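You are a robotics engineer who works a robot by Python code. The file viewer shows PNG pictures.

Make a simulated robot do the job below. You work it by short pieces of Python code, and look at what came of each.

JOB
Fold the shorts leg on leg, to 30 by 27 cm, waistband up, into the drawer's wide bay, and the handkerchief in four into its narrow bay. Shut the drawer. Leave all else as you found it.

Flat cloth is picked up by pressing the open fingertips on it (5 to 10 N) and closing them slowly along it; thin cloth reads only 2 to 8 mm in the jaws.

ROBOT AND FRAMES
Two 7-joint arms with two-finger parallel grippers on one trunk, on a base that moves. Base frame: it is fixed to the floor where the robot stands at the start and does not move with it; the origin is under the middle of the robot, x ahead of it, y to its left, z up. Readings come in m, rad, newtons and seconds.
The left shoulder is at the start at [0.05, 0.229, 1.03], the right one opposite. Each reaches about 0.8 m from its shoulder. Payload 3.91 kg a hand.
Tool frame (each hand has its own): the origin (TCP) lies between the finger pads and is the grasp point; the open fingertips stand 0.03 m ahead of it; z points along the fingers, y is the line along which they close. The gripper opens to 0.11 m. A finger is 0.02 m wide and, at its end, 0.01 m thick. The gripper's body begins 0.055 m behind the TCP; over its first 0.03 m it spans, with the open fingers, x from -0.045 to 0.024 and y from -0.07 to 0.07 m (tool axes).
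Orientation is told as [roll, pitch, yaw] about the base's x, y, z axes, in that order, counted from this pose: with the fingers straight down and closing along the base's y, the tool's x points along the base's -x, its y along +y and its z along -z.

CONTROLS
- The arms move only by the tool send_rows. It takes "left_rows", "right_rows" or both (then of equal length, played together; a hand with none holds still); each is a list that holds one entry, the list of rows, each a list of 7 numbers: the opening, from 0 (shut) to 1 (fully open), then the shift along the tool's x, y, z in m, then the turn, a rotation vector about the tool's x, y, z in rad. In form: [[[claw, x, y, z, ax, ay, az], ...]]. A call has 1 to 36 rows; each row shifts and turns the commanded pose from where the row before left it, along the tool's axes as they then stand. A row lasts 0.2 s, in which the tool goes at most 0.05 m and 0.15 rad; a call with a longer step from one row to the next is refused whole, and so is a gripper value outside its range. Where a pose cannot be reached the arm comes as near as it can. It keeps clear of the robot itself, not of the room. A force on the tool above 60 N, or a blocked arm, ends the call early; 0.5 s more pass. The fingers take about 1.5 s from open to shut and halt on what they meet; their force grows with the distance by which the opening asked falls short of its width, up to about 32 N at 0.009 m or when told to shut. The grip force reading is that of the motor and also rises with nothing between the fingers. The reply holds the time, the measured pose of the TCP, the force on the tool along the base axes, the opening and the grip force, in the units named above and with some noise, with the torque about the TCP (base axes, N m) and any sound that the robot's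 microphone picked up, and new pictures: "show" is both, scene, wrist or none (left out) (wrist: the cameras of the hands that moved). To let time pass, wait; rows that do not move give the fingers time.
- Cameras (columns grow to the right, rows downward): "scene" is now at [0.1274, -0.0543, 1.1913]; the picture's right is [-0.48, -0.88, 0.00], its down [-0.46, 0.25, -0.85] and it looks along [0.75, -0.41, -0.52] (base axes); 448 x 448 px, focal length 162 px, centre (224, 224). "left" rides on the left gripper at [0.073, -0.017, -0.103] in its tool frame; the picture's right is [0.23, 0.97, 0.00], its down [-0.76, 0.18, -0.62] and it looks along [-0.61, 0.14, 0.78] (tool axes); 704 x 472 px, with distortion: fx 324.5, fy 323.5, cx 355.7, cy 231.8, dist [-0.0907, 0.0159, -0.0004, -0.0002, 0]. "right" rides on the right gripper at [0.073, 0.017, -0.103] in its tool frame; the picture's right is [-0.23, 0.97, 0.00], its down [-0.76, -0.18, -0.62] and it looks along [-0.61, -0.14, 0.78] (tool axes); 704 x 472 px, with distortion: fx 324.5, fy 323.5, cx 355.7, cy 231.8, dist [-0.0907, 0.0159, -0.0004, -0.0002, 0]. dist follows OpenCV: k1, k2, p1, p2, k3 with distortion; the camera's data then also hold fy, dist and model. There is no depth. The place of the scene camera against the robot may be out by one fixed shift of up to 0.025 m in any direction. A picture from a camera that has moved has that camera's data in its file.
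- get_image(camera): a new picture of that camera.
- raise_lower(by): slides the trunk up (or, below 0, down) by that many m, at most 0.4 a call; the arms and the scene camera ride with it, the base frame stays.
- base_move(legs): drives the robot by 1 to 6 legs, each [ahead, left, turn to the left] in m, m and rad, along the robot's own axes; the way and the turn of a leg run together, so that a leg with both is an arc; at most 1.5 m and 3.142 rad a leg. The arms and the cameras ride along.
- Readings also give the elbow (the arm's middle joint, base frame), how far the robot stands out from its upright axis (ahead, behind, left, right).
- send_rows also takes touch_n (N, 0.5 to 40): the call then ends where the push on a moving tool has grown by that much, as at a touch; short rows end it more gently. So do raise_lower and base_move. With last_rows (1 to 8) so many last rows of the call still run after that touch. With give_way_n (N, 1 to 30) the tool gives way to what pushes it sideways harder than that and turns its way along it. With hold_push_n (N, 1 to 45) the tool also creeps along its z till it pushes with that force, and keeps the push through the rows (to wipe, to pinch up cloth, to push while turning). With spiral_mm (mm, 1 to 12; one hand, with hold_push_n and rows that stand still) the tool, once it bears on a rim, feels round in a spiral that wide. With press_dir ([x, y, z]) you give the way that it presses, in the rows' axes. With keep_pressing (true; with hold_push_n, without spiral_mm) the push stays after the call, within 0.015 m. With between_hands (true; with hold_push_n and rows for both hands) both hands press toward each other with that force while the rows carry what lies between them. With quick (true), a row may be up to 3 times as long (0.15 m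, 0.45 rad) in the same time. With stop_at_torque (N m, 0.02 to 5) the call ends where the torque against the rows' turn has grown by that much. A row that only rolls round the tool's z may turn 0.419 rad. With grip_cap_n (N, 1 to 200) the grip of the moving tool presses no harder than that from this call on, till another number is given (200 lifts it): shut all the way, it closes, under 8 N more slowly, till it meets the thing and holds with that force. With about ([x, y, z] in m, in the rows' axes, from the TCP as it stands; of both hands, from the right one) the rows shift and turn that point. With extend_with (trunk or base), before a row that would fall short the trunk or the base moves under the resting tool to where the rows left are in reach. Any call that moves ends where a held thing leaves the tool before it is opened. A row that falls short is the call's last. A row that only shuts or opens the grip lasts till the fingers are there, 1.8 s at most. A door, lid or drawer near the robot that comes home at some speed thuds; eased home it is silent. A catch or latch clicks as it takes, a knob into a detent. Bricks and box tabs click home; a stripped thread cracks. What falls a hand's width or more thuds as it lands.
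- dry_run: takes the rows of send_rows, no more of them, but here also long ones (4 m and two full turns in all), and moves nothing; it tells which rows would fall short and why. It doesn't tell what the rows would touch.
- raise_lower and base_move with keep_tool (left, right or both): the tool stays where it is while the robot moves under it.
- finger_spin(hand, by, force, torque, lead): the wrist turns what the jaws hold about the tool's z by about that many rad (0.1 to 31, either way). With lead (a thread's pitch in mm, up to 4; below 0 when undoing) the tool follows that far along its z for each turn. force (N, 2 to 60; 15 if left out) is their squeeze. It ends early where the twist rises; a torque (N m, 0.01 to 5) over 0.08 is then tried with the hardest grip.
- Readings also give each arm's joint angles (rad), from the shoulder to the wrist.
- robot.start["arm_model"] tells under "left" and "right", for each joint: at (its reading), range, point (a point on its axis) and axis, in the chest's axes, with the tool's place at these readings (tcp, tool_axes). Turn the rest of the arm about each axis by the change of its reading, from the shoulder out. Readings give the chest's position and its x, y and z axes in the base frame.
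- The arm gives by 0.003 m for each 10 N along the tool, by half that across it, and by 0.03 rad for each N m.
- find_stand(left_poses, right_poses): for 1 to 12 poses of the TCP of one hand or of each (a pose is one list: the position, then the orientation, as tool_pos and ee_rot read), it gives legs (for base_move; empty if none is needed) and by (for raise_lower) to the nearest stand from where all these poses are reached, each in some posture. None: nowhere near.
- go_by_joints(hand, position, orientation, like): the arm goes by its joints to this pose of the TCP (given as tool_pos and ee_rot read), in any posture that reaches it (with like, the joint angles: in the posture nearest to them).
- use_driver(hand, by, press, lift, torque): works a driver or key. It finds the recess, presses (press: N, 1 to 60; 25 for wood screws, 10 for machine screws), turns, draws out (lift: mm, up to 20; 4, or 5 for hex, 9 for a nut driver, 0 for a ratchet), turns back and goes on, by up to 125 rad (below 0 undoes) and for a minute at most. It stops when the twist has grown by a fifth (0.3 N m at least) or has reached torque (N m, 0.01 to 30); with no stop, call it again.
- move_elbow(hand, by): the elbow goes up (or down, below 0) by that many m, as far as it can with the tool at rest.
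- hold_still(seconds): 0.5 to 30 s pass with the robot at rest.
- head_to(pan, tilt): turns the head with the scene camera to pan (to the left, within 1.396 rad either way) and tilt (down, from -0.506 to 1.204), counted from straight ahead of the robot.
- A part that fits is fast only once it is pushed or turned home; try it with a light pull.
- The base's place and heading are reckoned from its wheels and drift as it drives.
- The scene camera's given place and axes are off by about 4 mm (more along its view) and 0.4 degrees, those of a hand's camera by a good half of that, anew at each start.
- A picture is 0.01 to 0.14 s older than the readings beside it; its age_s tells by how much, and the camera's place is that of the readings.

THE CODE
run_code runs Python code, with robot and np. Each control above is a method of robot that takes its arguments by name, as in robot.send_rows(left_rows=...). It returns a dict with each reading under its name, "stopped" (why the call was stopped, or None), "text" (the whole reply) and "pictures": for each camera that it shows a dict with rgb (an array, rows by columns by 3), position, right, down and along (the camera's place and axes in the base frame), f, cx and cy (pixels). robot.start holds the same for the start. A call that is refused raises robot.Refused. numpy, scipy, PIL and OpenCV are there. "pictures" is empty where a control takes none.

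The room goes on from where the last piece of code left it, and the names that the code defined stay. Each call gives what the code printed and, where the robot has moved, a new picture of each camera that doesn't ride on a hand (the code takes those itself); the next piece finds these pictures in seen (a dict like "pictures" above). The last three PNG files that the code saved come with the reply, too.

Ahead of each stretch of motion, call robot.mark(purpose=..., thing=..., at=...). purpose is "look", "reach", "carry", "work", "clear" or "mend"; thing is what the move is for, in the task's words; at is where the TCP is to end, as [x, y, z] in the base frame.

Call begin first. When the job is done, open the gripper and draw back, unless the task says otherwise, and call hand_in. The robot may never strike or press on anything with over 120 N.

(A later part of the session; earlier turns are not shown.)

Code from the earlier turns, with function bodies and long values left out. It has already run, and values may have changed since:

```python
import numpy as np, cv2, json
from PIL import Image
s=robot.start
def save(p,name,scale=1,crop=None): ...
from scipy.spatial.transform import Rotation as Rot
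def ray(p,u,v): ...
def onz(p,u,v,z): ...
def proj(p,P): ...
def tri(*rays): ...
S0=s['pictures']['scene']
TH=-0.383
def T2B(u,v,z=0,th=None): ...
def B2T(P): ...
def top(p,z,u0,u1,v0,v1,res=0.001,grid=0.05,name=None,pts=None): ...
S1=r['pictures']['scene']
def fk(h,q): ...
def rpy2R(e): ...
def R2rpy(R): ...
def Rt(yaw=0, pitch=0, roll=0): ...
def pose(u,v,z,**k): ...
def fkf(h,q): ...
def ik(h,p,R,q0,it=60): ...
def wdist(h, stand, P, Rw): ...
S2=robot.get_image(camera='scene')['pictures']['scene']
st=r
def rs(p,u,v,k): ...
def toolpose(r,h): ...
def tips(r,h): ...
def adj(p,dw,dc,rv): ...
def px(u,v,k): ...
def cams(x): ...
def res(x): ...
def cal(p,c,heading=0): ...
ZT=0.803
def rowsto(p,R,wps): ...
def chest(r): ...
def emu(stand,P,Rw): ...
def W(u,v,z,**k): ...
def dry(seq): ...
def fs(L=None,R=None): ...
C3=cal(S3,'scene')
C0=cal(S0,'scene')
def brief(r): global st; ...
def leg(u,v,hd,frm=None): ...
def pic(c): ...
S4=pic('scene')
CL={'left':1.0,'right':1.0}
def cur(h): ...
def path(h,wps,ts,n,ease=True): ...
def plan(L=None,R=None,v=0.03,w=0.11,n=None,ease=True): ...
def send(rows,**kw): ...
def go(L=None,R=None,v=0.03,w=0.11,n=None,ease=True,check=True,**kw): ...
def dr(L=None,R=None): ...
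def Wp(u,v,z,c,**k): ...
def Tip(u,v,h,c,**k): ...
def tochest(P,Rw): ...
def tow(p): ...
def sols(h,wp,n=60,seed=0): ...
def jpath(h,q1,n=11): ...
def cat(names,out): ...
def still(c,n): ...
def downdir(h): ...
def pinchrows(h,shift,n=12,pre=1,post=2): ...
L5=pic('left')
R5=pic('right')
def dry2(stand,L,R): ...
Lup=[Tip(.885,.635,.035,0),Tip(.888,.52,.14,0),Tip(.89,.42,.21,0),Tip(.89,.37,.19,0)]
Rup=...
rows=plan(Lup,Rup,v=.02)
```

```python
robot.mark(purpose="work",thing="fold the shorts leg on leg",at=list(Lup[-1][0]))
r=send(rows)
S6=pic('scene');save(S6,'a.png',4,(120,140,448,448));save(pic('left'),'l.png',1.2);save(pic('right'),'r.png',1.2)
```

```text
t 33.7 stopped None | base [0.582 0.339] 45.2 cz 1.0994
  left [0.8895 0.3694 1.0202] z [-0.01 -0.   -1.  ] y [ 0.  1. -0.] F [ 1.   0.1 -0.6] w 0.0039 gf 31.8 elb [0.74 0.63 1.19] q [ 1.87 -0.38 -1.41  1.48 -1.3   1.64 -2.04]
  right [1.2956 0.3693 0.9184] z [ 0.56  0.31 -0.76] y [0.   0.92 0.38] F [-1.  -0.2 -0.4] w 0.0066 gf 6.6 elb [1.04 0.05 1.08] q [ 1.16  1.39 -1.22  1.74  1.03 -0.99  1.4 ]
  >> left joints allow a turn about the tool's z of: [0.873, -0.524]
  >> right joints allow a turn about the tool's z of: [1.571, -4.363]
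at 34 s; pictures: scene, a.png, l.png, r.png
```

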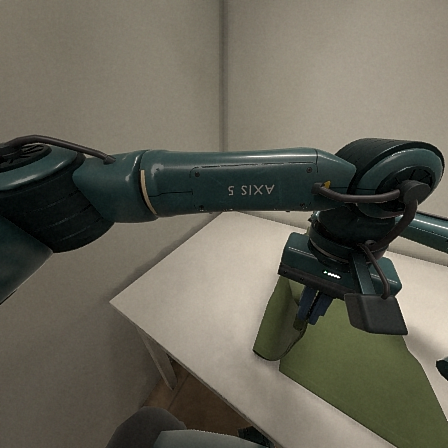

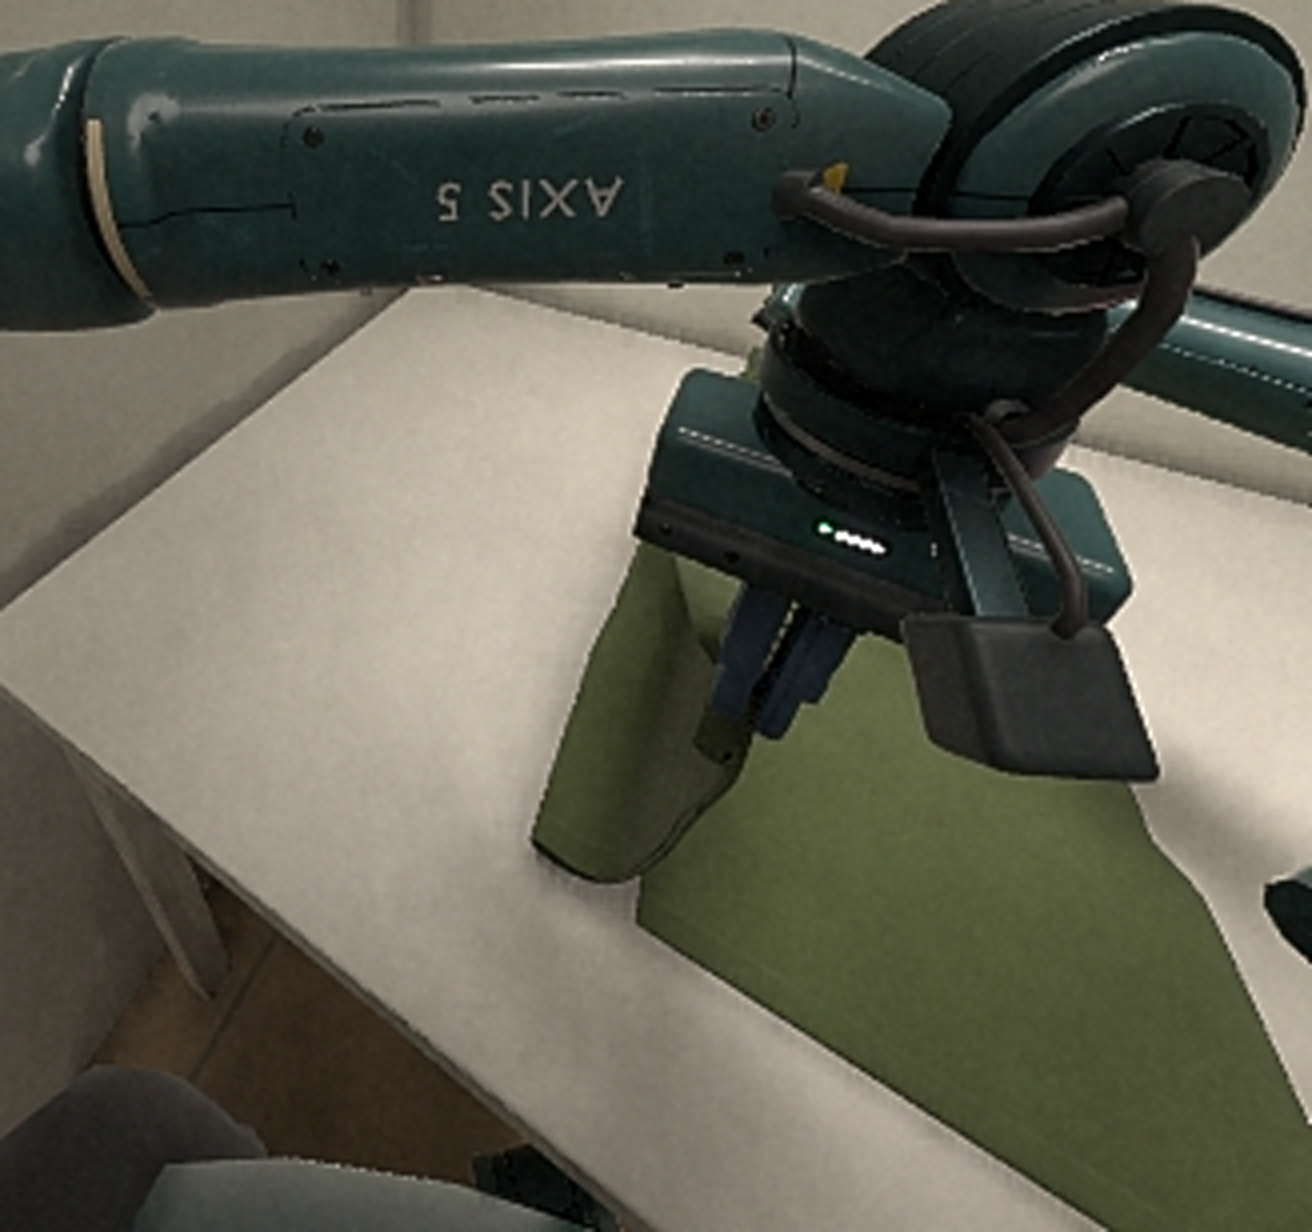

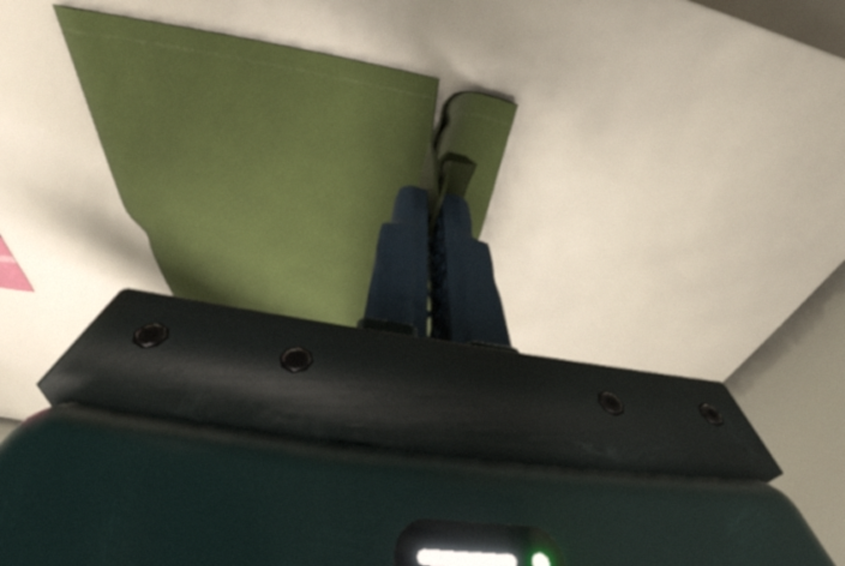

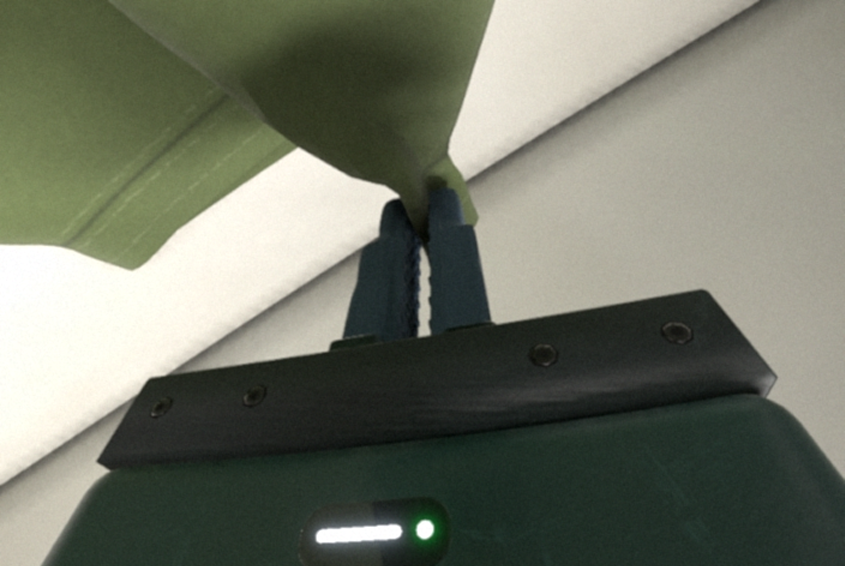

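```python
cz=st['chest position'][2]
for B in((0.595,0.14,15,cz),(0.595,0.12,22,cz),(0.595,0.10,25,cz),(0.595,0.17,10,cz),(0.595,0.14,20,cz)):
    print(B,dry2(B,[Lup[-1],Tip(.885,.27,.11,0,roll=.2),Tip(.883,.17,.02,0,roll=.5),Tip(.883,.10,.02,0,roll=.3)],[Rup[-1],Tip(1.312,.33,.06,0,pitch=.5,roll=.45),Tip(1.314,.28,.02,0,pitch=.45,roll=.5),Tip(1.314,.21,.02,0,pitch=.45,roll=.3)]), wdist('right',(B[0],B[1],np.radians(B[2]),cz),*Rup[-1][:2])[0])
L6=pic('left');top(L6,ZT+.004,0.75,1.3,0.0,0.6,res=0.0007,name='tl.png')
```

```text
(0.595, 0.14, 15, 1.0994) right hand would fall short: row 1 (row 1: the arm is stretched; short by 0.009 m and 0.0 rad; no clear posture reaches the last pose from here; it does with the base 0.1 m ahead and 0.0 to the left; it does with the tool turned by [0.192, -0.175, 0.017] rad about the base axes; ) 0.6157440476975011
(0.595, 0.12, 22, 1.0994) every row is in reach 0.5999609982563897
(0.595, 0.1, 25, 1.0994) every row is in reach 0.6007207370727946
(0.595, 0.17, 10, 1.0994) right hand would fall short: row 1 (row 1: the arm is stretched; short by 0.012 m and 0.017 rad; no clear posture reaches the last pose from here; it does with the base 0.1 m ahead and 0.0 to the left; it does with the tool turned by [0.209, -0.157, 0.017] rad about the base axes; ) 0.6178857392885243
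(0.595, 0.14, 20, 1.0994) every row is in reach 0.5955373715964668
at 34 s; pictures: scene, tl.png
```

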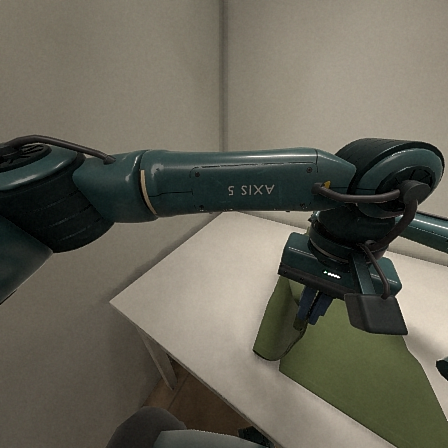

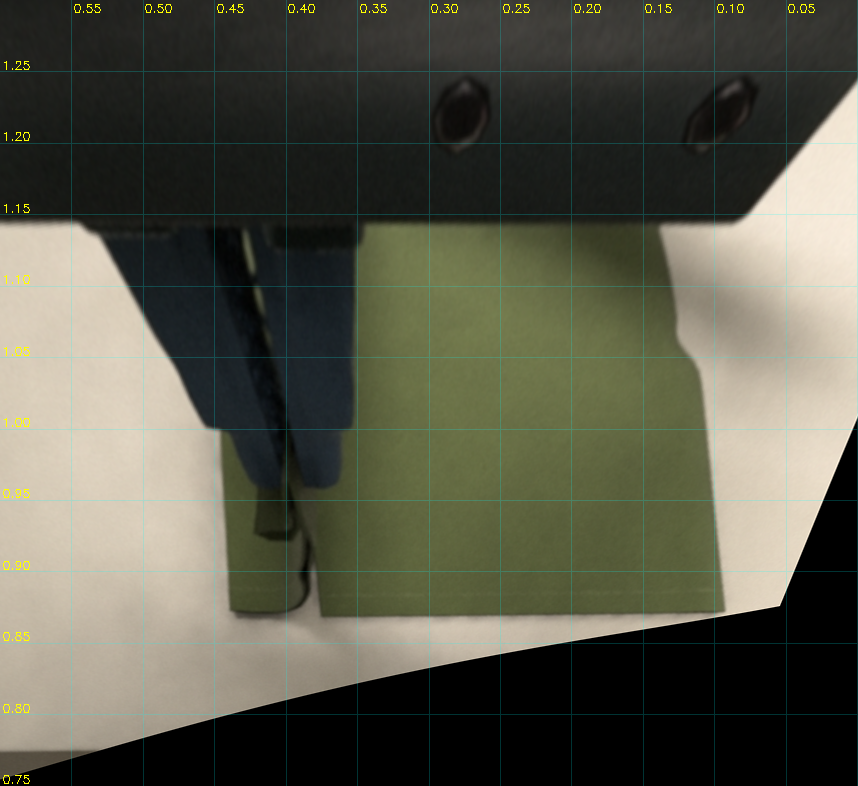

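```python
robot.mark(purpose="work",thing="fold the shorts leg on leg",at=list(Tip(.883,.17,.02,0,roll=.5)[0]))
brief(robot.base_move(legs=[leg(0.594,0.14,20)],keep_tool='both'))
S6=pic('scene');save(S6,'a.png',4,(0,140,328,448));save(pic('left'),'l.png',1.2);save(pic('right'),'r.png',1.2)
```

```text
t 36.9 stopped stopped in leg 1: the robot was blocked (trunk on something outside, right, 0.70 m up); the commanded pose is now the measured one | base [0.582 0.332] 43.9 cz 1.0996
  left [0.8887 0.3704 1.0194] z [-0. -0. -1.] y [ 0.01  1.   -0.  ] F [ 1.3 -0.  -0.6] w 0.0039 gf 31.6 elb [0.74 0.63 1.18] q [ 1.86 -0.34 -1.42  1.51 -1.3   1.64 -2.03]
  right [1.2956 0.3698 0.9181] z [ 0.56  0.31 -0.77] y [0.01 0.93 0.38] F [-0.8 -0.1 -0.2] w 0.0066 gf 7.2 elb [1.05 0.05 1.07] q [ 1.17  1.34 -1.21  1.73  1.01 -1.02  1.41]
  >> the trunk leant on something, up to 51 N
  >> stops so far: 1
  >> stopped in leg 1: the robot was blocked (trunk on something outside, right, 0.70 m up); the commanded pose is now the measured one
at 37 s; pictures: scene, a.png, l.png, r.png
```

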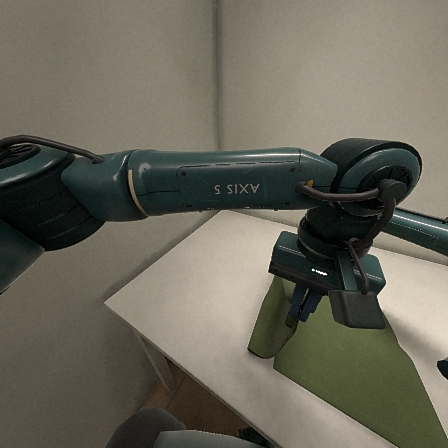

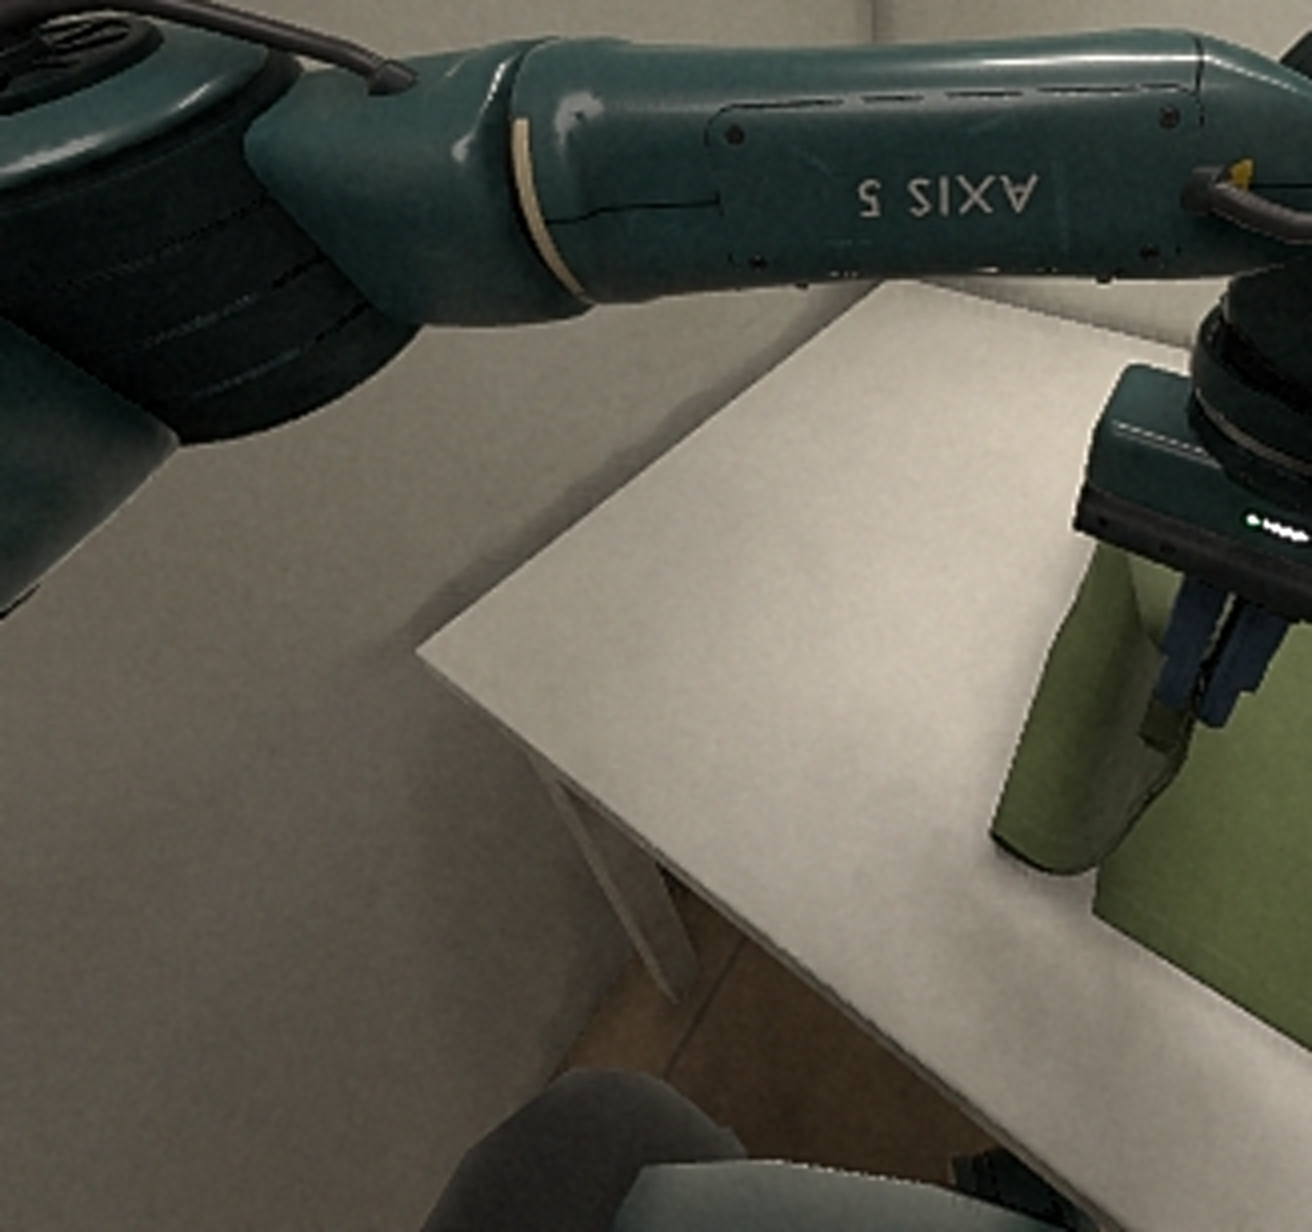

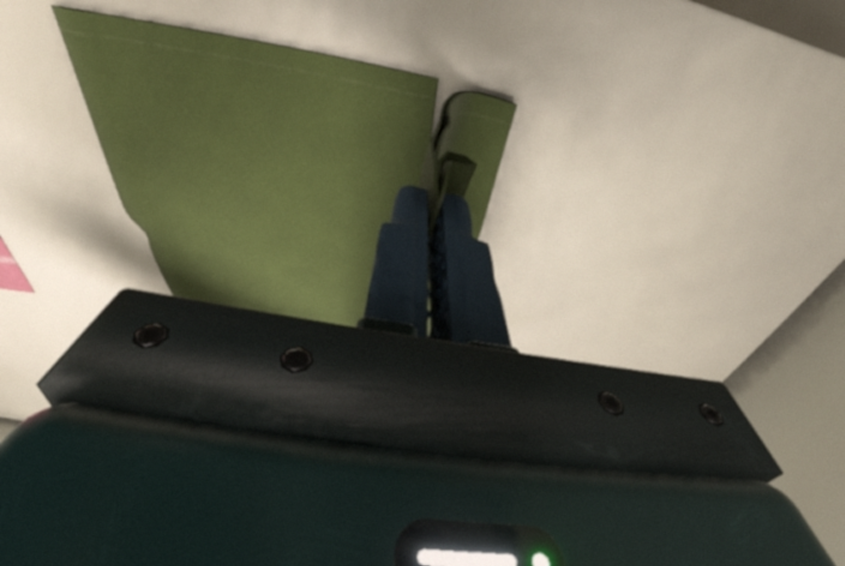

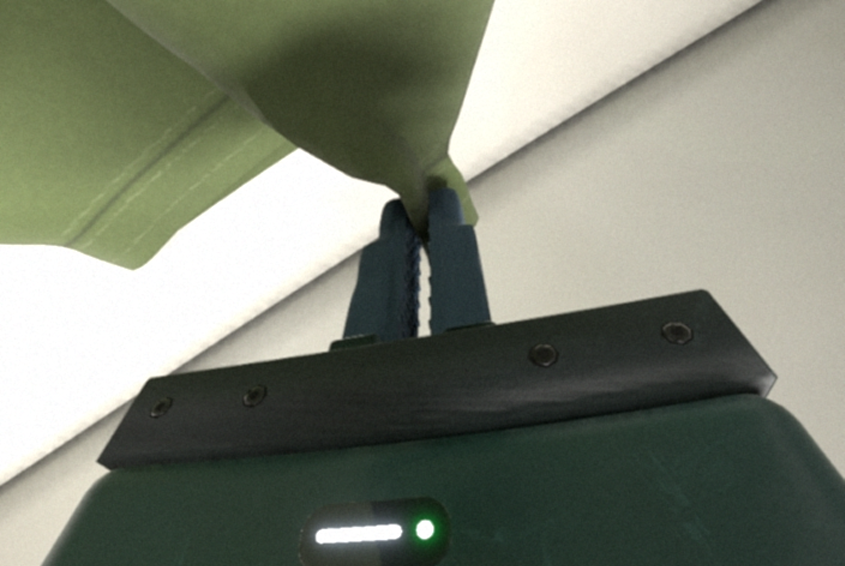

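```python
C1=cal(S1,'scene')
print('drawer BL',[ (B2T(X_),e) for X_,e in [tri(rs(C3,800,1199,3),rs(C1,587,403,2.5))]])
print('handle L',[ (B2T(X_),e) for X_,e in [tri(rs(C3,1168,1311,3),rs(C1,743,424,2.5))]])
print('handle L root',[ (B2T(X_),e) for X_,e in [tri(rs(C3,1127,1241,3),rs(C1,745,412,2.5))]])
def P6(w): return list(map(float,w[0]))+list(map(float,R2rpy(w[1])))
print(st['chest position'])
for pt,rl in((.45,.5),(.7,.5),(.9,.5)):
    print(pt,fs([P6(Tip(.883,.17,.02,0,roll=.4))],[P6(Tip(1.314,.28,.02,0,pitch=pt,roll=rl))]),
      fs([P6(Lup[-1]),P6(Tip(.883,.17,.02,0,roll=.4))],[P6(Tip(1.312,.38,.095,0,pitch=max(pt,.6),roll=rl)),P6(Tip(1.314,.28,.02,0,pitch=pt,roll=rl))]))
tl=[]
for S in(S0,S2,S4,S6):
    t=cv2.resize(S['rgb'][380:448,160:320],None,fx=6,fy=6,interpolation=cv2.INTER_CUBIC);tl.append((255*(t/255)**.5).astype('u1'))
Image.fromarray(np.vstack(tl)).save('a.png')
```

```text
drawer BL [(array([0.7812, 0.255 , 0.6765]), [0.0006697341415743887, 0.0006697341415743891])]
handle L [(array([ 0.744 , -0.0279,  0.731 ]), [0.0005547787530510741, 0.0005547787530512012])]
handle L root [(array([ 0.7829, -0.0249,  0.7267]), [0.0021485184430085156, 0.002148518443008536])]
[0.6638, 0.0878, 1.0996]
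0.45 ([0.578, 0.12], 28.9, -0.2) None
0.7 ([0.578, 0.12], 28.9, -0.2) None
0.9 ([0.578, 0.12], 28.9, -0.2) None
at 37 s; pictures: scene, a.png
```

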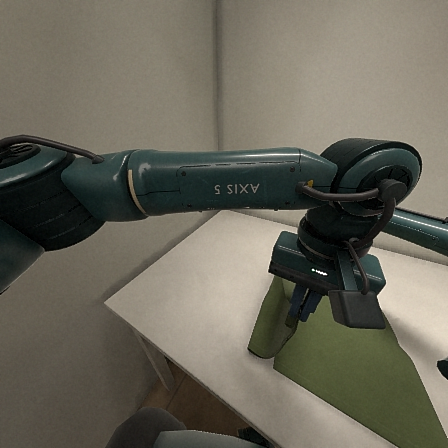

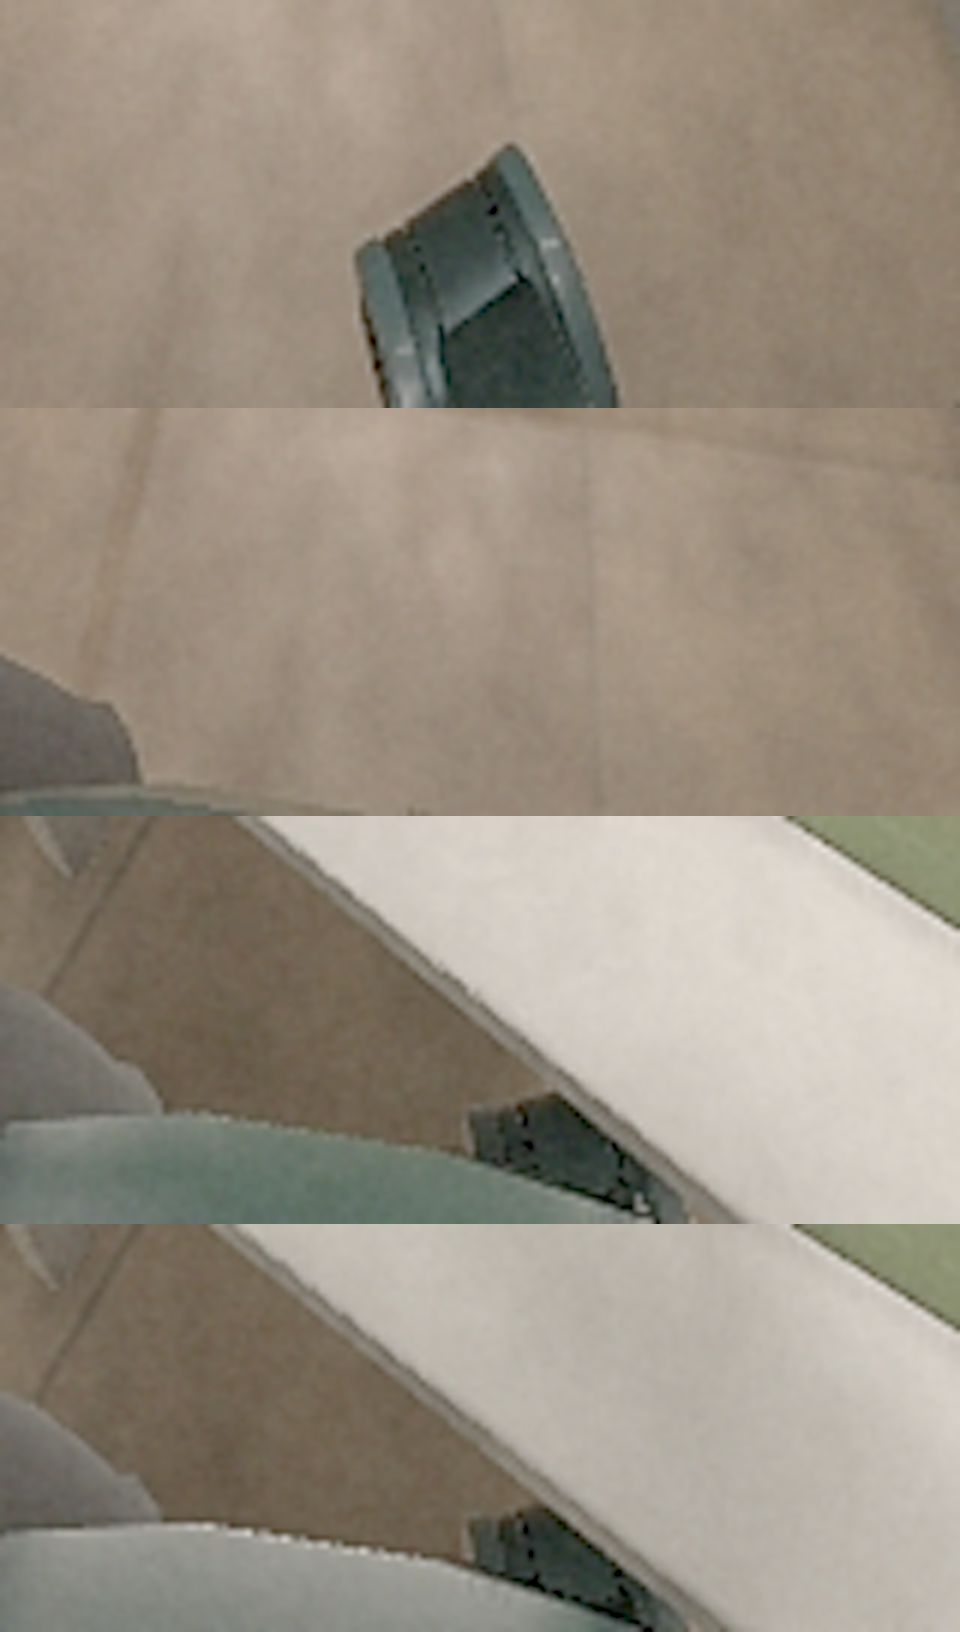

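```python
def rel(P,r):
    c,Rc=chest(r);q=Rc.T@(P-c);return np.array([q[0],q[1],P[2]])
for z in(.62,.66,.70,.74):
    print(z,'S0',[rel(onz(C0,160+a/6,380+b/6,z),s).round(3) for a,b in((512,145),(360,248))],'S6',[rel(onz(S6,160+a/6,380+(b-1224)/6,z),st).round(3) for a,b in((545,1505),(470,1520))])
print('drawer corner in robot frame',rel(T2B(.781,.255,.7),st))
for hd in (44,37,30,20,10,0,-15):
    print(hd,[round(float(Rot.from_euler('z',hd,degrees=True).apply([x,y,0])[0]),3) for x,y in((.175,-.14),(.19,-.145))])
```

```text
0.62 S0 [array([ 0.187, -0.155,  0.62 ]), array([ 0.193, -0.091,  0.62 ])] S6 [array([ 0.192, -0.117,  0.62 ]), array([ 0.196, -0.086,  0.62 ])]
0.66 S0 [array([ 0.182, -0.148,  0.66 ]), array([ 0.188, -0.089,  0.66 ])] S6 [array([ 0.188, -0.111,  0.66 ]), array([ 0.192, -0.082,  0.66 ])]
0.7 S0 [array([ 0.178, -0.142,  0.7  ]), array([ 0.183, -0.087,  0.7  ])] S6 [array([ 0.185, -0.106,  0.7  ]), array([ 0.188, -0.079,  0.7  ])]
0.74 S0 [array([ 0.173, -0.135,  0.74 ]), array([ 0.178, -0.084,  0.74 ])] S6 [array([ 0.181, -0.101,  0.74 ]), array([ 0.184, -0.075,  0.74 ])]
drawer corner in robot frame [ 0.0909 -0.1911  0.7   ]
44 [0.223, 0.237]
37 [0.224, 0.239]
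30 [0.222, 0.237]
20 [0.212, 0.228]
10 [0.197, 0.212]
0 [0.175, 0.19]
-15 [0.133, 0.146]
at 37 s; pictures: none, as the robot has not moved
```

```python
cz=st['chest position'][2]
Lm=Tip(.895,.37,.175,0);Rm=Tip(1.312,.335,.06,0,pitch=.7,roll=.45)
print(dr([Lm],[Rm]))
for B in((0.525,0.26,15,cz),(0.525,0.22,15,cz),(0.52,0.20,20,cz),(0.52,0.17,22,cz),(0.525,0.19,15,cz)):
    print(B,dry2(B,[Lm,Tip(.885,.27,.11,0,roll=.2),Tip(.883,.17,.02,0,roll=.5),Tip(.883,.10,.02,0,roll=.3)],[Rm,Tip(1.312,.30,.04,0,pitch=.65,roll=.5),Tip(1.314,.28,.02,0,pitch=.6,roll=.5),Tip(1.314,.21,.02,0,pitch=.6,roll=.3)]), wdist('right',(B[0],B[1],np.radians(B[2]),cz),*Rm[:2])[0])
def kneepath(legs,K=((.19,-.17),(.1,-.17),(.195,-.08))):
    x,y,h=st['robot x, y, heading'];out=[]
    for a,l,t in legs:
        for i in range(20):
            h+=t/40;x+=(a*np.cos(h)-l*np.sin(h))/20;y+=(a*np.sin(h)+l*np.cos(h))/20;h+=t/40
            out.append([B2T(np.array([x,y,0])+Rot.from_euler('z',h).apply([k[0],k[1],0]))[:2] for k in K])
    o=np.array(out).reshape(-1,2)
    d=np.hypot(np.maximum(.781-o[:,0],0),np.maximum(o[:,1]-.255,0))
    dh=np.hypot(np.maximum(.738-o[:,0],0),np.maximum(np.abs(o[:,1]+.095)-.075,0))
    return d.min().round(3),dh.min().round(3)
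def legs2(*stands):
    out=[];f=None
    for u,v,hd in stands:
        out.append(leg(u,v,hd,f));p=T2B(u,v);f=(p[0],p[1],np.radians(hd)+TH)
    return out
print(kneepath(legs2((.51,.33,38),(.52,.2,20))),kneepath(legs2((.50,.33,38),(.52,.22,17))))
```

```text
every row is in reach
(0.525, 0.26, 15, 1.0996) left hand would fall short: row 3, 4 (row 3: joint 2 at its end (1 is at the shoulder); short by 0.064 m and 0.14 rad; no clear posture reaches the last pose from here; it does with the base 0.0 m ahead and -0.1 to the left; ) 0.5835199801267659
(0.525, 0.22, 15, 1.0996) left hand would fall short: row 3, 4 (row 3: the arm would meet the other arm; short by 0.048 m and 0.105 rad; no clear posture reaches the last pose from here; it does with the base -0.071 m ahead and -0.071 to the left; it does with the tool turned by [-0.524, -0.07, 0.0] rad about the base axes; ) 0.5990833701009353
(0.52, 0.2, 20, 1.0996) left hand would fall short: row 3, 4 (row 3: joint 2, 6 at its end (1 is at the shoulder); short by 0.037 m and 0.07 rad; no clear posture reaches the last pose from here; it does with the base -0.071 m ahead and -0.071 to the left; it does with the tool turned by [-0.524, -0.017, 0.0] rad about the base axes; ) 0.5919250224816266
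(0.52, 0.17, 22, 1.0996) left hand would fall short: row 3, 4 (row 3: joint 2 at its end (1 is at the shoulder); short by 0.023 m and 0.052 rad; no clear posture reaches the last pose from here; it does with the base -0.071 m ahead and -0.071 to the left; it does with the tool turned by [-0.524, 0.0, 0.0] rad about the base axes; ) 0.5976222676118829
(0.525, 0.19, 15, 1.0996) left hand would fall short: row 3, 4 (row 3: the arm would meet the other arm; short by 0.055 m and 0.122 rad; no clear posture reaches the last pose from here; it does with the base -0.071 m ahead and -0.071 to the left; it does with the tool turned by [-0.262, -0.035, 0.0] rad about the base axes; )
right hand would fall short: row 3, 4 (row 3: the arm would meet the other arm; short by 0.009 m and 0.017 rad; no clear posture reaches the last pose from here; it does with the base 0.1 m ahead and 0.0 to the left; it does with the tool turned by [0.035, -0.244, -0.07] rad about the base axes; ) 0.6122130937629144
(np.float64(0.012), np.float64(0.115)) (np.float64(0.019), np.float64(0.129))
at 37 s; pictures: scene
```

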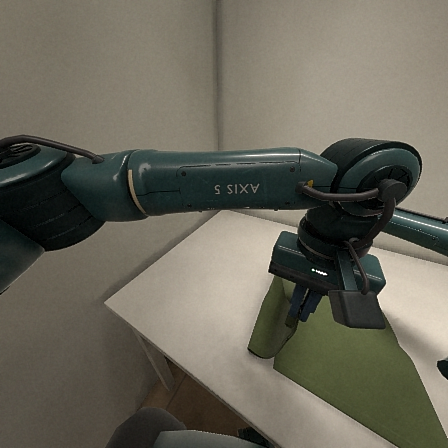

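```python
robot.mark(purpose="work",thing="fold the shorts leg on leg, lay the waist corner",at=list(Tip(1.314,.283,.018,0,pitch=.35,roll=.6)[0]))
try:
    r=go([Tip(.897,.37,.178,0),Tip(.903,.365,.16,0)],[Tip(1.313,.33,.062,0,pitch=.45,roll=.5),Tip(1.314,.283,.018,0,pitch=.35,roll=.6)],v=.015)
except Exception as e: print(e)
save(pic('left'),'l.png',1.2);save(pic('right'),'r.png',1.5)
```

```text
t 39.0 stopped None | base [0.582 0.332] 43.9 cz 1.0996
  left [0.9028 0.365  0.993 ] z [ 0.  0. -1.] y [-0.  1.  0.] F [ 1.  -0.7 -0.6] w 0.0039 gf 32.3 elb [0.75 0.62 1.17] q [ 1.82 -0.38 -1.48  1.47 -1.34  1.59 -2.05]
  right [1.3032 0.2671 0.8449] z [ 0.34  0.53 -0.78] y [0.   0.83 0.56] F [-1.5  0.6 -0.1] w 0.0066 gf 6.8 elb [ 1.01 -0.01  1.09] q [ 0.96  1.55 -1.28  1.5   1.88 -0.6   0.64]
  >> left joints allow a turn about the tool's z of: [0.873, -2.793]
  >> right joints allow a turn about the tool's z of: [2.269, -3.491]
  >> the trunk leant on something, up to 4 N
  >> stops so far: 1
at 39 s; pictures: scene, l.png, r.png
```

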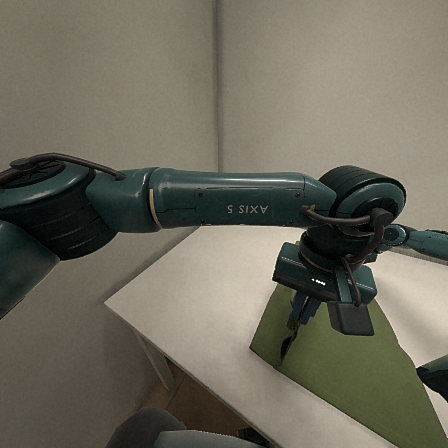

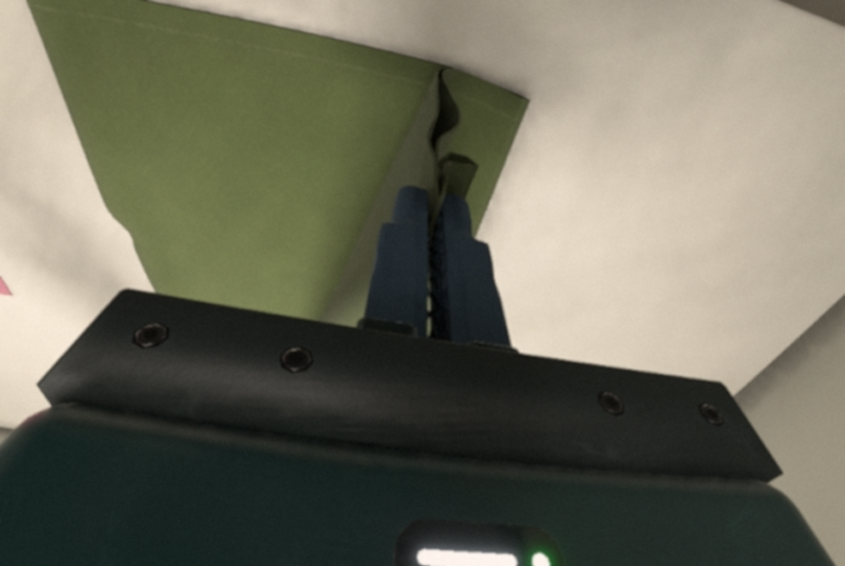

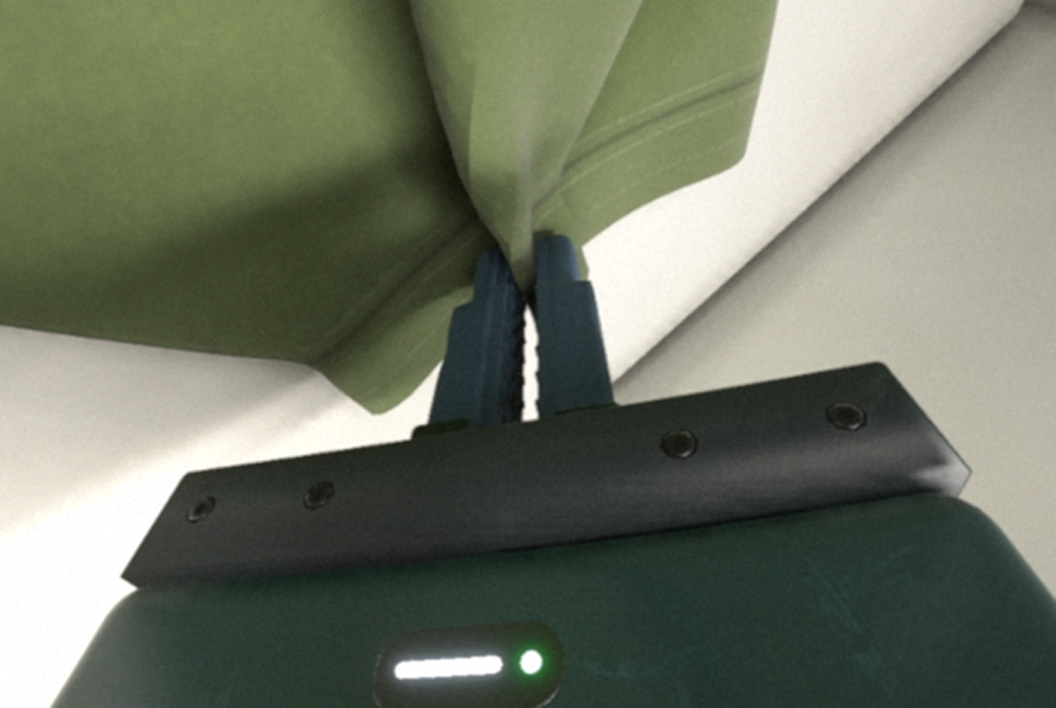

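```python
cz=st['chest position'][2]
KN=((.185,-.155),(.155,-.195),(.09,-.195),(.195,-.08))
Ln=Tip(.903,.365,.16,0)
for B in((0.51,0.22,15,cz),(0.51,0.25,15,cz),(0.505,0.2,22,cz),(0.505,0.17,25,cz),(0.51,0.24,20,cz)):
  for pr in((.65,.5),(.8,.35)):
    Rm=Tip(1.314,.283,.018,0,pitch=pr[0],roll=pr[1])
    print(B,pr,round(wdist('right',(B[0],B[1],np.radians(B[2]),cz),*Rm[:2])[0],3),dry2(B,[Ln,Tip(.885,.27,.11,0),Tip(.883,.175,.02,0)],[Rm,Rm,Rm])[:150])
print(kneepath(legs2((.50,.345,40),(.505,.2,22)),KN),kneepath(legs2((.50,.345,35),(.51,.24,18)),KN))
```

```text
(0.51, 0.22, 15, 1.0996) (0.65, 0.5) 0.607 every row is in reach
(0.51, 0.22, 15, 1.0996) (0.8, 0.35) 0.597 every row is in reach
(0.51, 0.25, 15, 1.0996) (0.65, 0.5) 0.598 every row is in reach
(0.51, 0.25, 15, 1.0996) (0.8, 0.35) 0.586 every row is in reach
(0.505, 0.2, 22, 1.0996) (0.65, 0.5) 0.59 every row is in reach
(0.505, 0.2, 22, 1.0996) (0.8, 0.35) 0.581 every row is in reach
(0.505, 0.17, 25, 1.0996) (0.65, 0.5) 0.589 every row is in reach
(0.505, 0.17, 25, 1.0996) (0.8, 0.35) 0.582 every row is in reach
(0.51, 0.24, 20, 1.0996) (0.65, 0.5) 0.581 every row is in reach
(0.51, 0.24, 20, 1.0996) (0.8, 0.35) 0.57 every row is in reach
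(np.float64(0.003), np.float64(0.099)) (np.float64(0.003), np.float64(0.124))
at 39 s; pictures: scene
```

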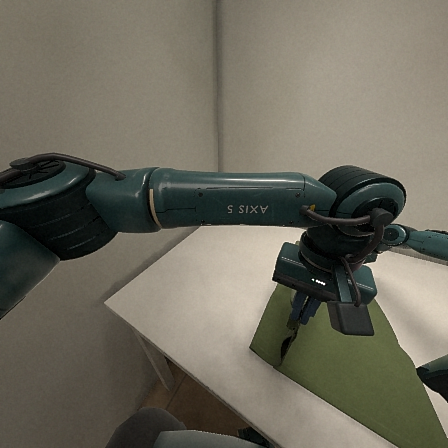

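```python
poly=np.array([(0.05,-.19),(.155,-.195),(.19,-.155),(.2,-.08)])
KN=np.vstack([np.linspace(poly[i],poly[i+1],8) for i in range(3)])
def route(legs):
    x,y,h=st['robot x, y, heading'];out=[]
    for a,l,t in legs:
        for i in range(10):
            h+=t/20;x+=(a*np.cos(h)-l*np.sin(h))/10;y+=(a*np.sin(h)+l*np.cos(h))/10;h+=t/20
            out.append((x,y,h))
    return out
def kneeprof(legs,front=.781):
    res_=[]
    for x,y,h in route(legs):
        o=B2T(np.array([x,y,0])+Rot.from_euler('z',h).apply(np.c_[KN,0*KN[:,0]]))
        d=np.hypot(np.maximum(front-o[:,0],0),np.maximum(o[:,1]-.255,0))
        dh=np.hypot(np.maximum(front-.045-o[:,0],0),np.maximum(np.abs(o[:,1]+.095)-.075,0))
        res_.append(min(d.min(),dh.min()))
    return np.round(res_,3)
Rm=Tip(1.314,.283,.018,0,pitch=.7,roll=.45)
lgs=legs2((.50,.355,28),(.505,.22,21))
print(kneeprof(lgs))
Ls=[];Rs=[(Rm[0],Rm[1],0.)];Ls=[(Ln[0],Ln[1],0.)]
for x,y,h in route(lgs)[1::2]:
    b=B2T(np.array([x,y,0]));sd=(b[0],b[1],np.degrees(h-TH),cz)
    Ls.append(emu(sd,*Ln[:2])+(0.,));Rs.append(emu(sd,*Rm[:2])+(0.,))
print(dr(Ls,Rs))
```

```text
[0.008 0.008 0.011 0.015 0.017 0.018 0.024 0.032 0.042 0.051 0.047 0.043 0.039 0.039 0.039 0.04  0.04  0.041 0.042 0.043]
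every row is in reach
at 39 s; pictures: scene
```

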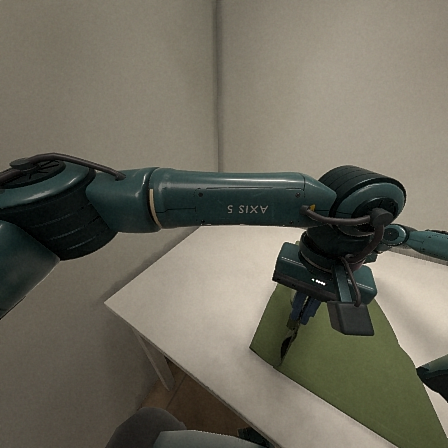

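```python
lgs=legs2((.562,.35,41),(.497,.365,27),(.505,.22,21))
print(kneeprof(lgs))
Rs=[(Rm[0],Rm[1],0.)];Ls=[(Ln[0],Ln[1],0.)]
for x,y,h in route(lgs)[4::5]:
    b=B2T(np.array([x,y,0]));sd=(b[0],b[1],np.degrees(h-TH),cz)
    Ls.append(emu(sd,*Ln[:2])+(0.,));Rs.append(emu(sd,*Rm[:2])+(0.,))
t=dr(Ls,Rs);print(t)
if 'every row' in t:
    robot.mark(purpose="mend",thing="back the trunk off the drawer, keep hold of the shorts",at=list(Rm[0]))
    go(None,[Rm])
    brief(robot.base_move(legs=lgs,keep_tool='both'))
    S6=pic('scene');save(S6,'a.png',4,(0,140,328,448));save(pic('left'),'l.png',1.2);save(pic('right'),'r.png',1.2)
```

```text
[0.005 0.006 0.008 0.01  0.012 0.015 0.017 0.02  0.022 0.024 0.025 0.026 0.028 0.029 0.029 0.031 0.036 0.042 0.05  0.057 0.053 0.048 0.043 0.042
 0.041 0.041 0.042 0.042 0.042 0.043]
every row is in reach
t 40.5 stopped None | base [0.582 0.332] 43.9 cz 1.0996
  left [0.9029 0.3652 0.9931] z [ 0.  0. -1.] y [-0.  1.  0.] F [ 1.8 -0.9 -0.9] w 0.0039 gf 31.6 elb [0.75 0.62 1.17] q [ 1.82 -0.38 -1.48  1.47 -1.34  1.59 -2.05]
  right [1.2945 0.2736 0.8421] z [ 0.64  0.34 -0.69] y [-0.    0.9   0.44] F [-2.3  0.3  0.3] w 0.0066 gf 7.2 elb [ 1.01 -0.01  1.09] q [ 0.91  1.57 -1.32  1.78  0.75 -0.55  1.67]
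  >> right joints allow a turn about the tool's z of: [1.222, -4.712]
  >> the trunk leant on something, up to 6 N
  >> stops so far: 1
t 47.2 stopped None | base [0.507 0.224] 20.8 cz 1.1004
  left [0.9033 0.3661 0.9927] z [ 0.  0. -1.] y [0.01 1.   0.  ] F [ 1.7 -0.7 -1. ] w 0.0039 gf 31.4 elb [0.72 0.61 1.19] q [ 1.88  0.24 -1.68  1.63 -1.28  1.52 -2.15]
  right [1.2945 0.2731 0.8418] z [ 0.65  0.34 -0.69] y [0.   0.9  0.44] F [-2.2  0.5  0.4] w 0.0066 gf 6.8 elb [0.93 0.03 1.02] q [ 1.28  0.38 -1.36  0.74  1.04 -0.65  1.02]
  >> stops so far: 1
at 47 s; pictures: scene, a.png, l.png, r.png
```

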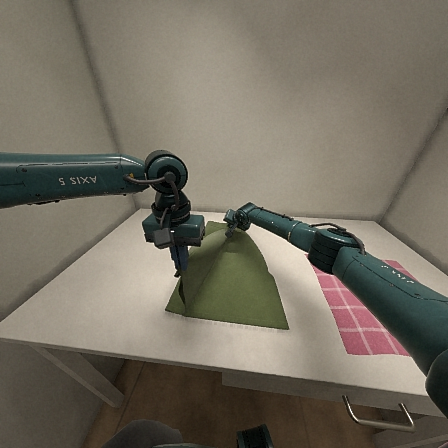

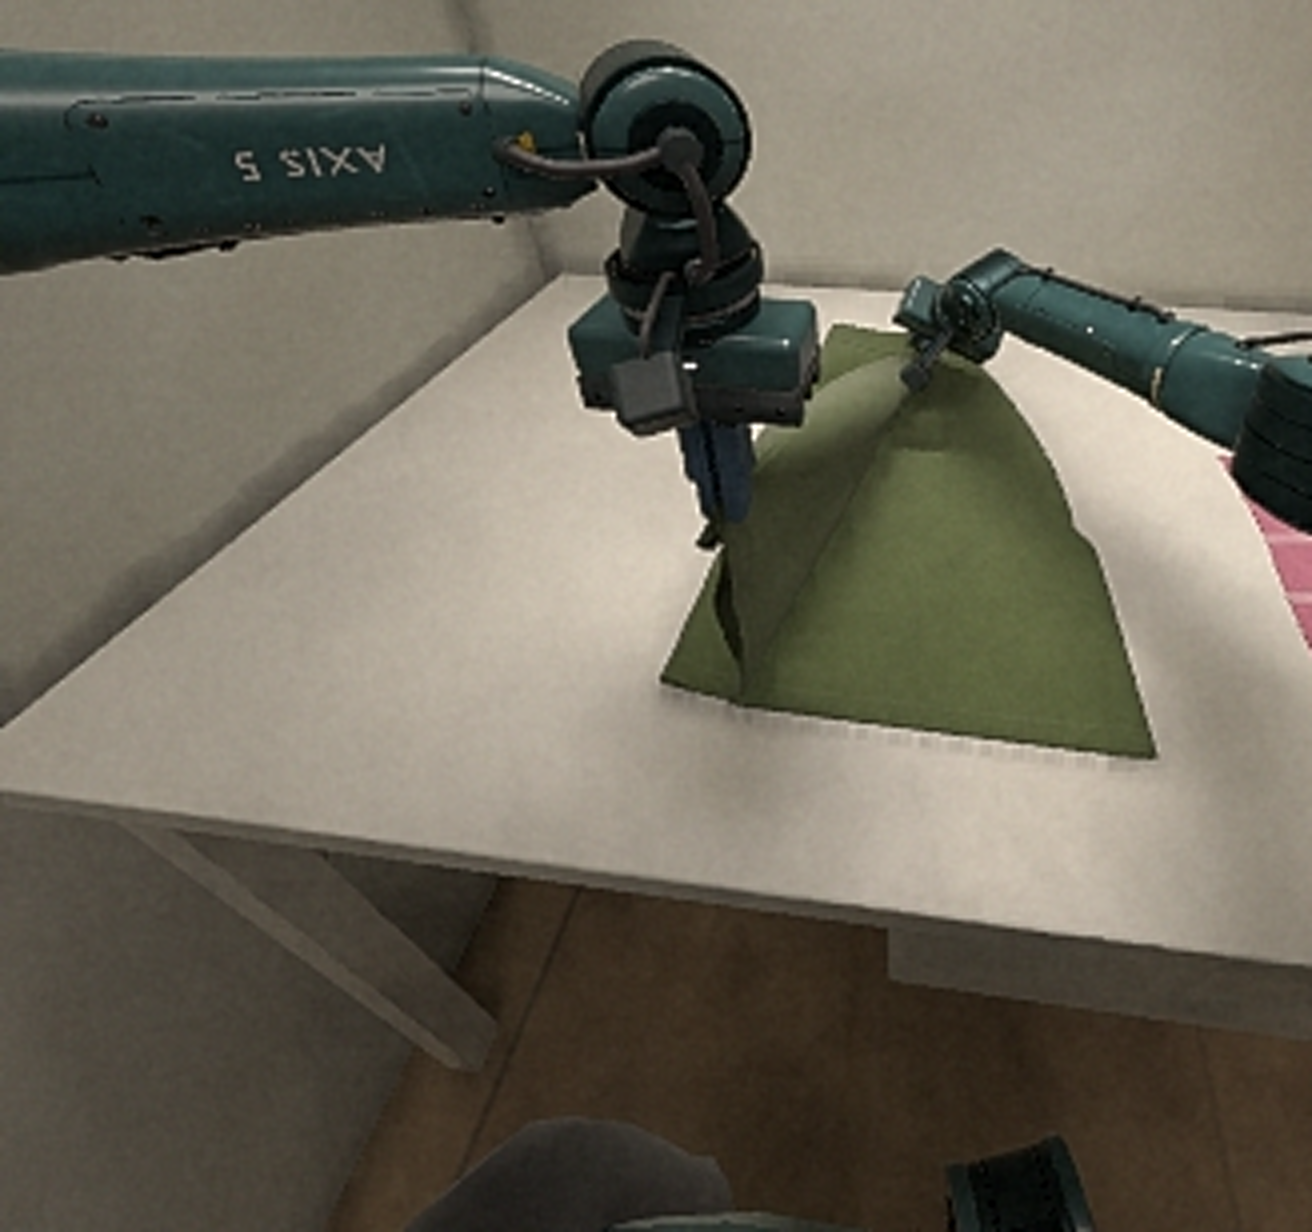

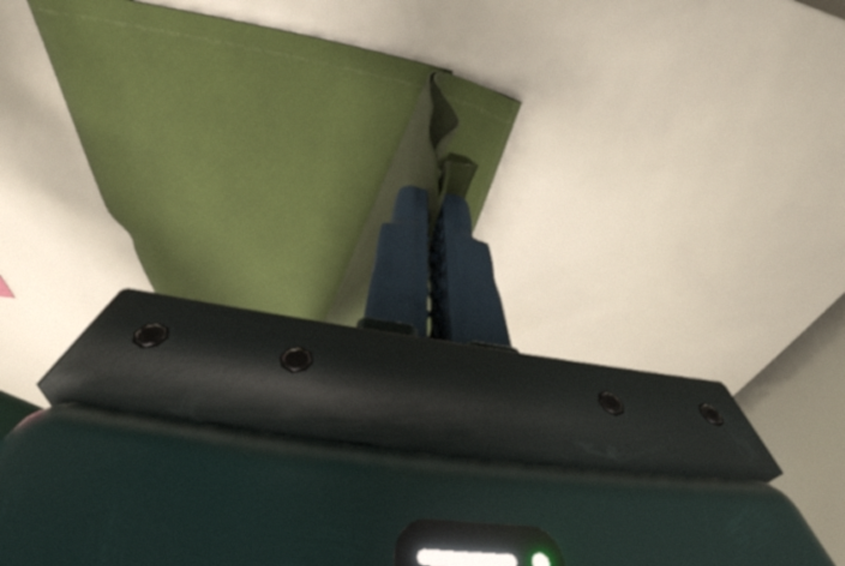

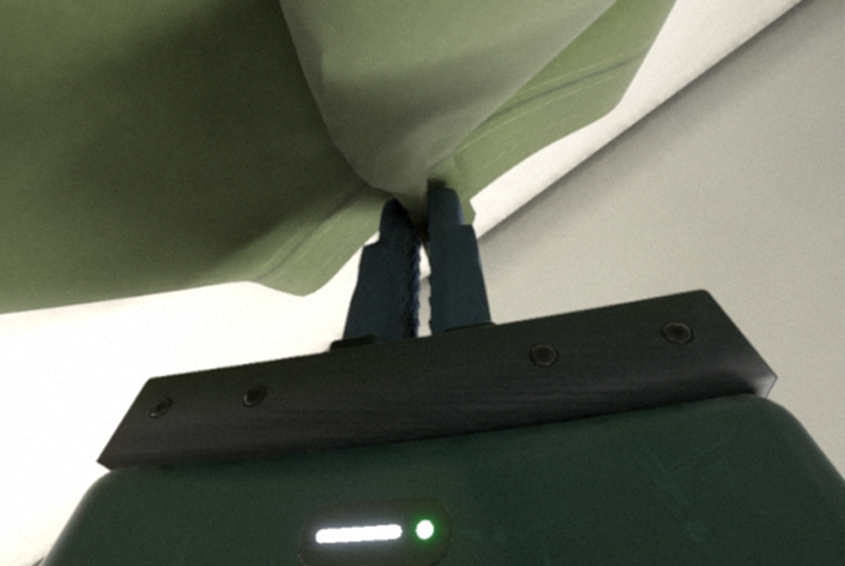

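```python
robot.mark(purpose="work",thing="fold the shorts leg on leg, lay the hem corner",at=list(Tip(.889,.178,.025,0)[0]))
r=go([Tip(.897,.29,.15,0),Tip(.892,.24,.125,0),Tip(.889,.2,.075,0),Tip(.889,.18,.03,0)],None,v=.015)
S6=pic('scene');L6=pic('left');save(S6,'a.png',4,(60,140,388,448));save(L6,'l.png',1.5);save(pic('right'),'r.png',1.2)
```

```text
t 51.3 stopped None | base [0.507 0.224] 20.8 cz 1.1004
  left [0.889  0.1799 0.8629] z [ 0.  0. -1.] y [0. 1. 0.] F [ 1.9  0.8 -0.2] w 0.0039 gf 31.9 elb [0.78 0.45 1.13] q [ 1.68 -0.3  -1.83  1.35 -1.4   1.31 -1.88]
  right [1.2942 0.2729 0.8417] z [ 0.65  0.33 -0.69] y [0.   0.9  0.44] F [-1.6 -0.4 -0.1] w 0.0062 gf 6.6 elb [0.93 0.03 1.02] q [ 1.28  0.39 -1.36  0.74  1.04 -0.65  1.03]
  >> left joints allow a turn about the tool's z of: [1.047, -4.887]
  >> stops so far: 1
at 51 s; pictures: scene, a.png, l.png, r.png
```

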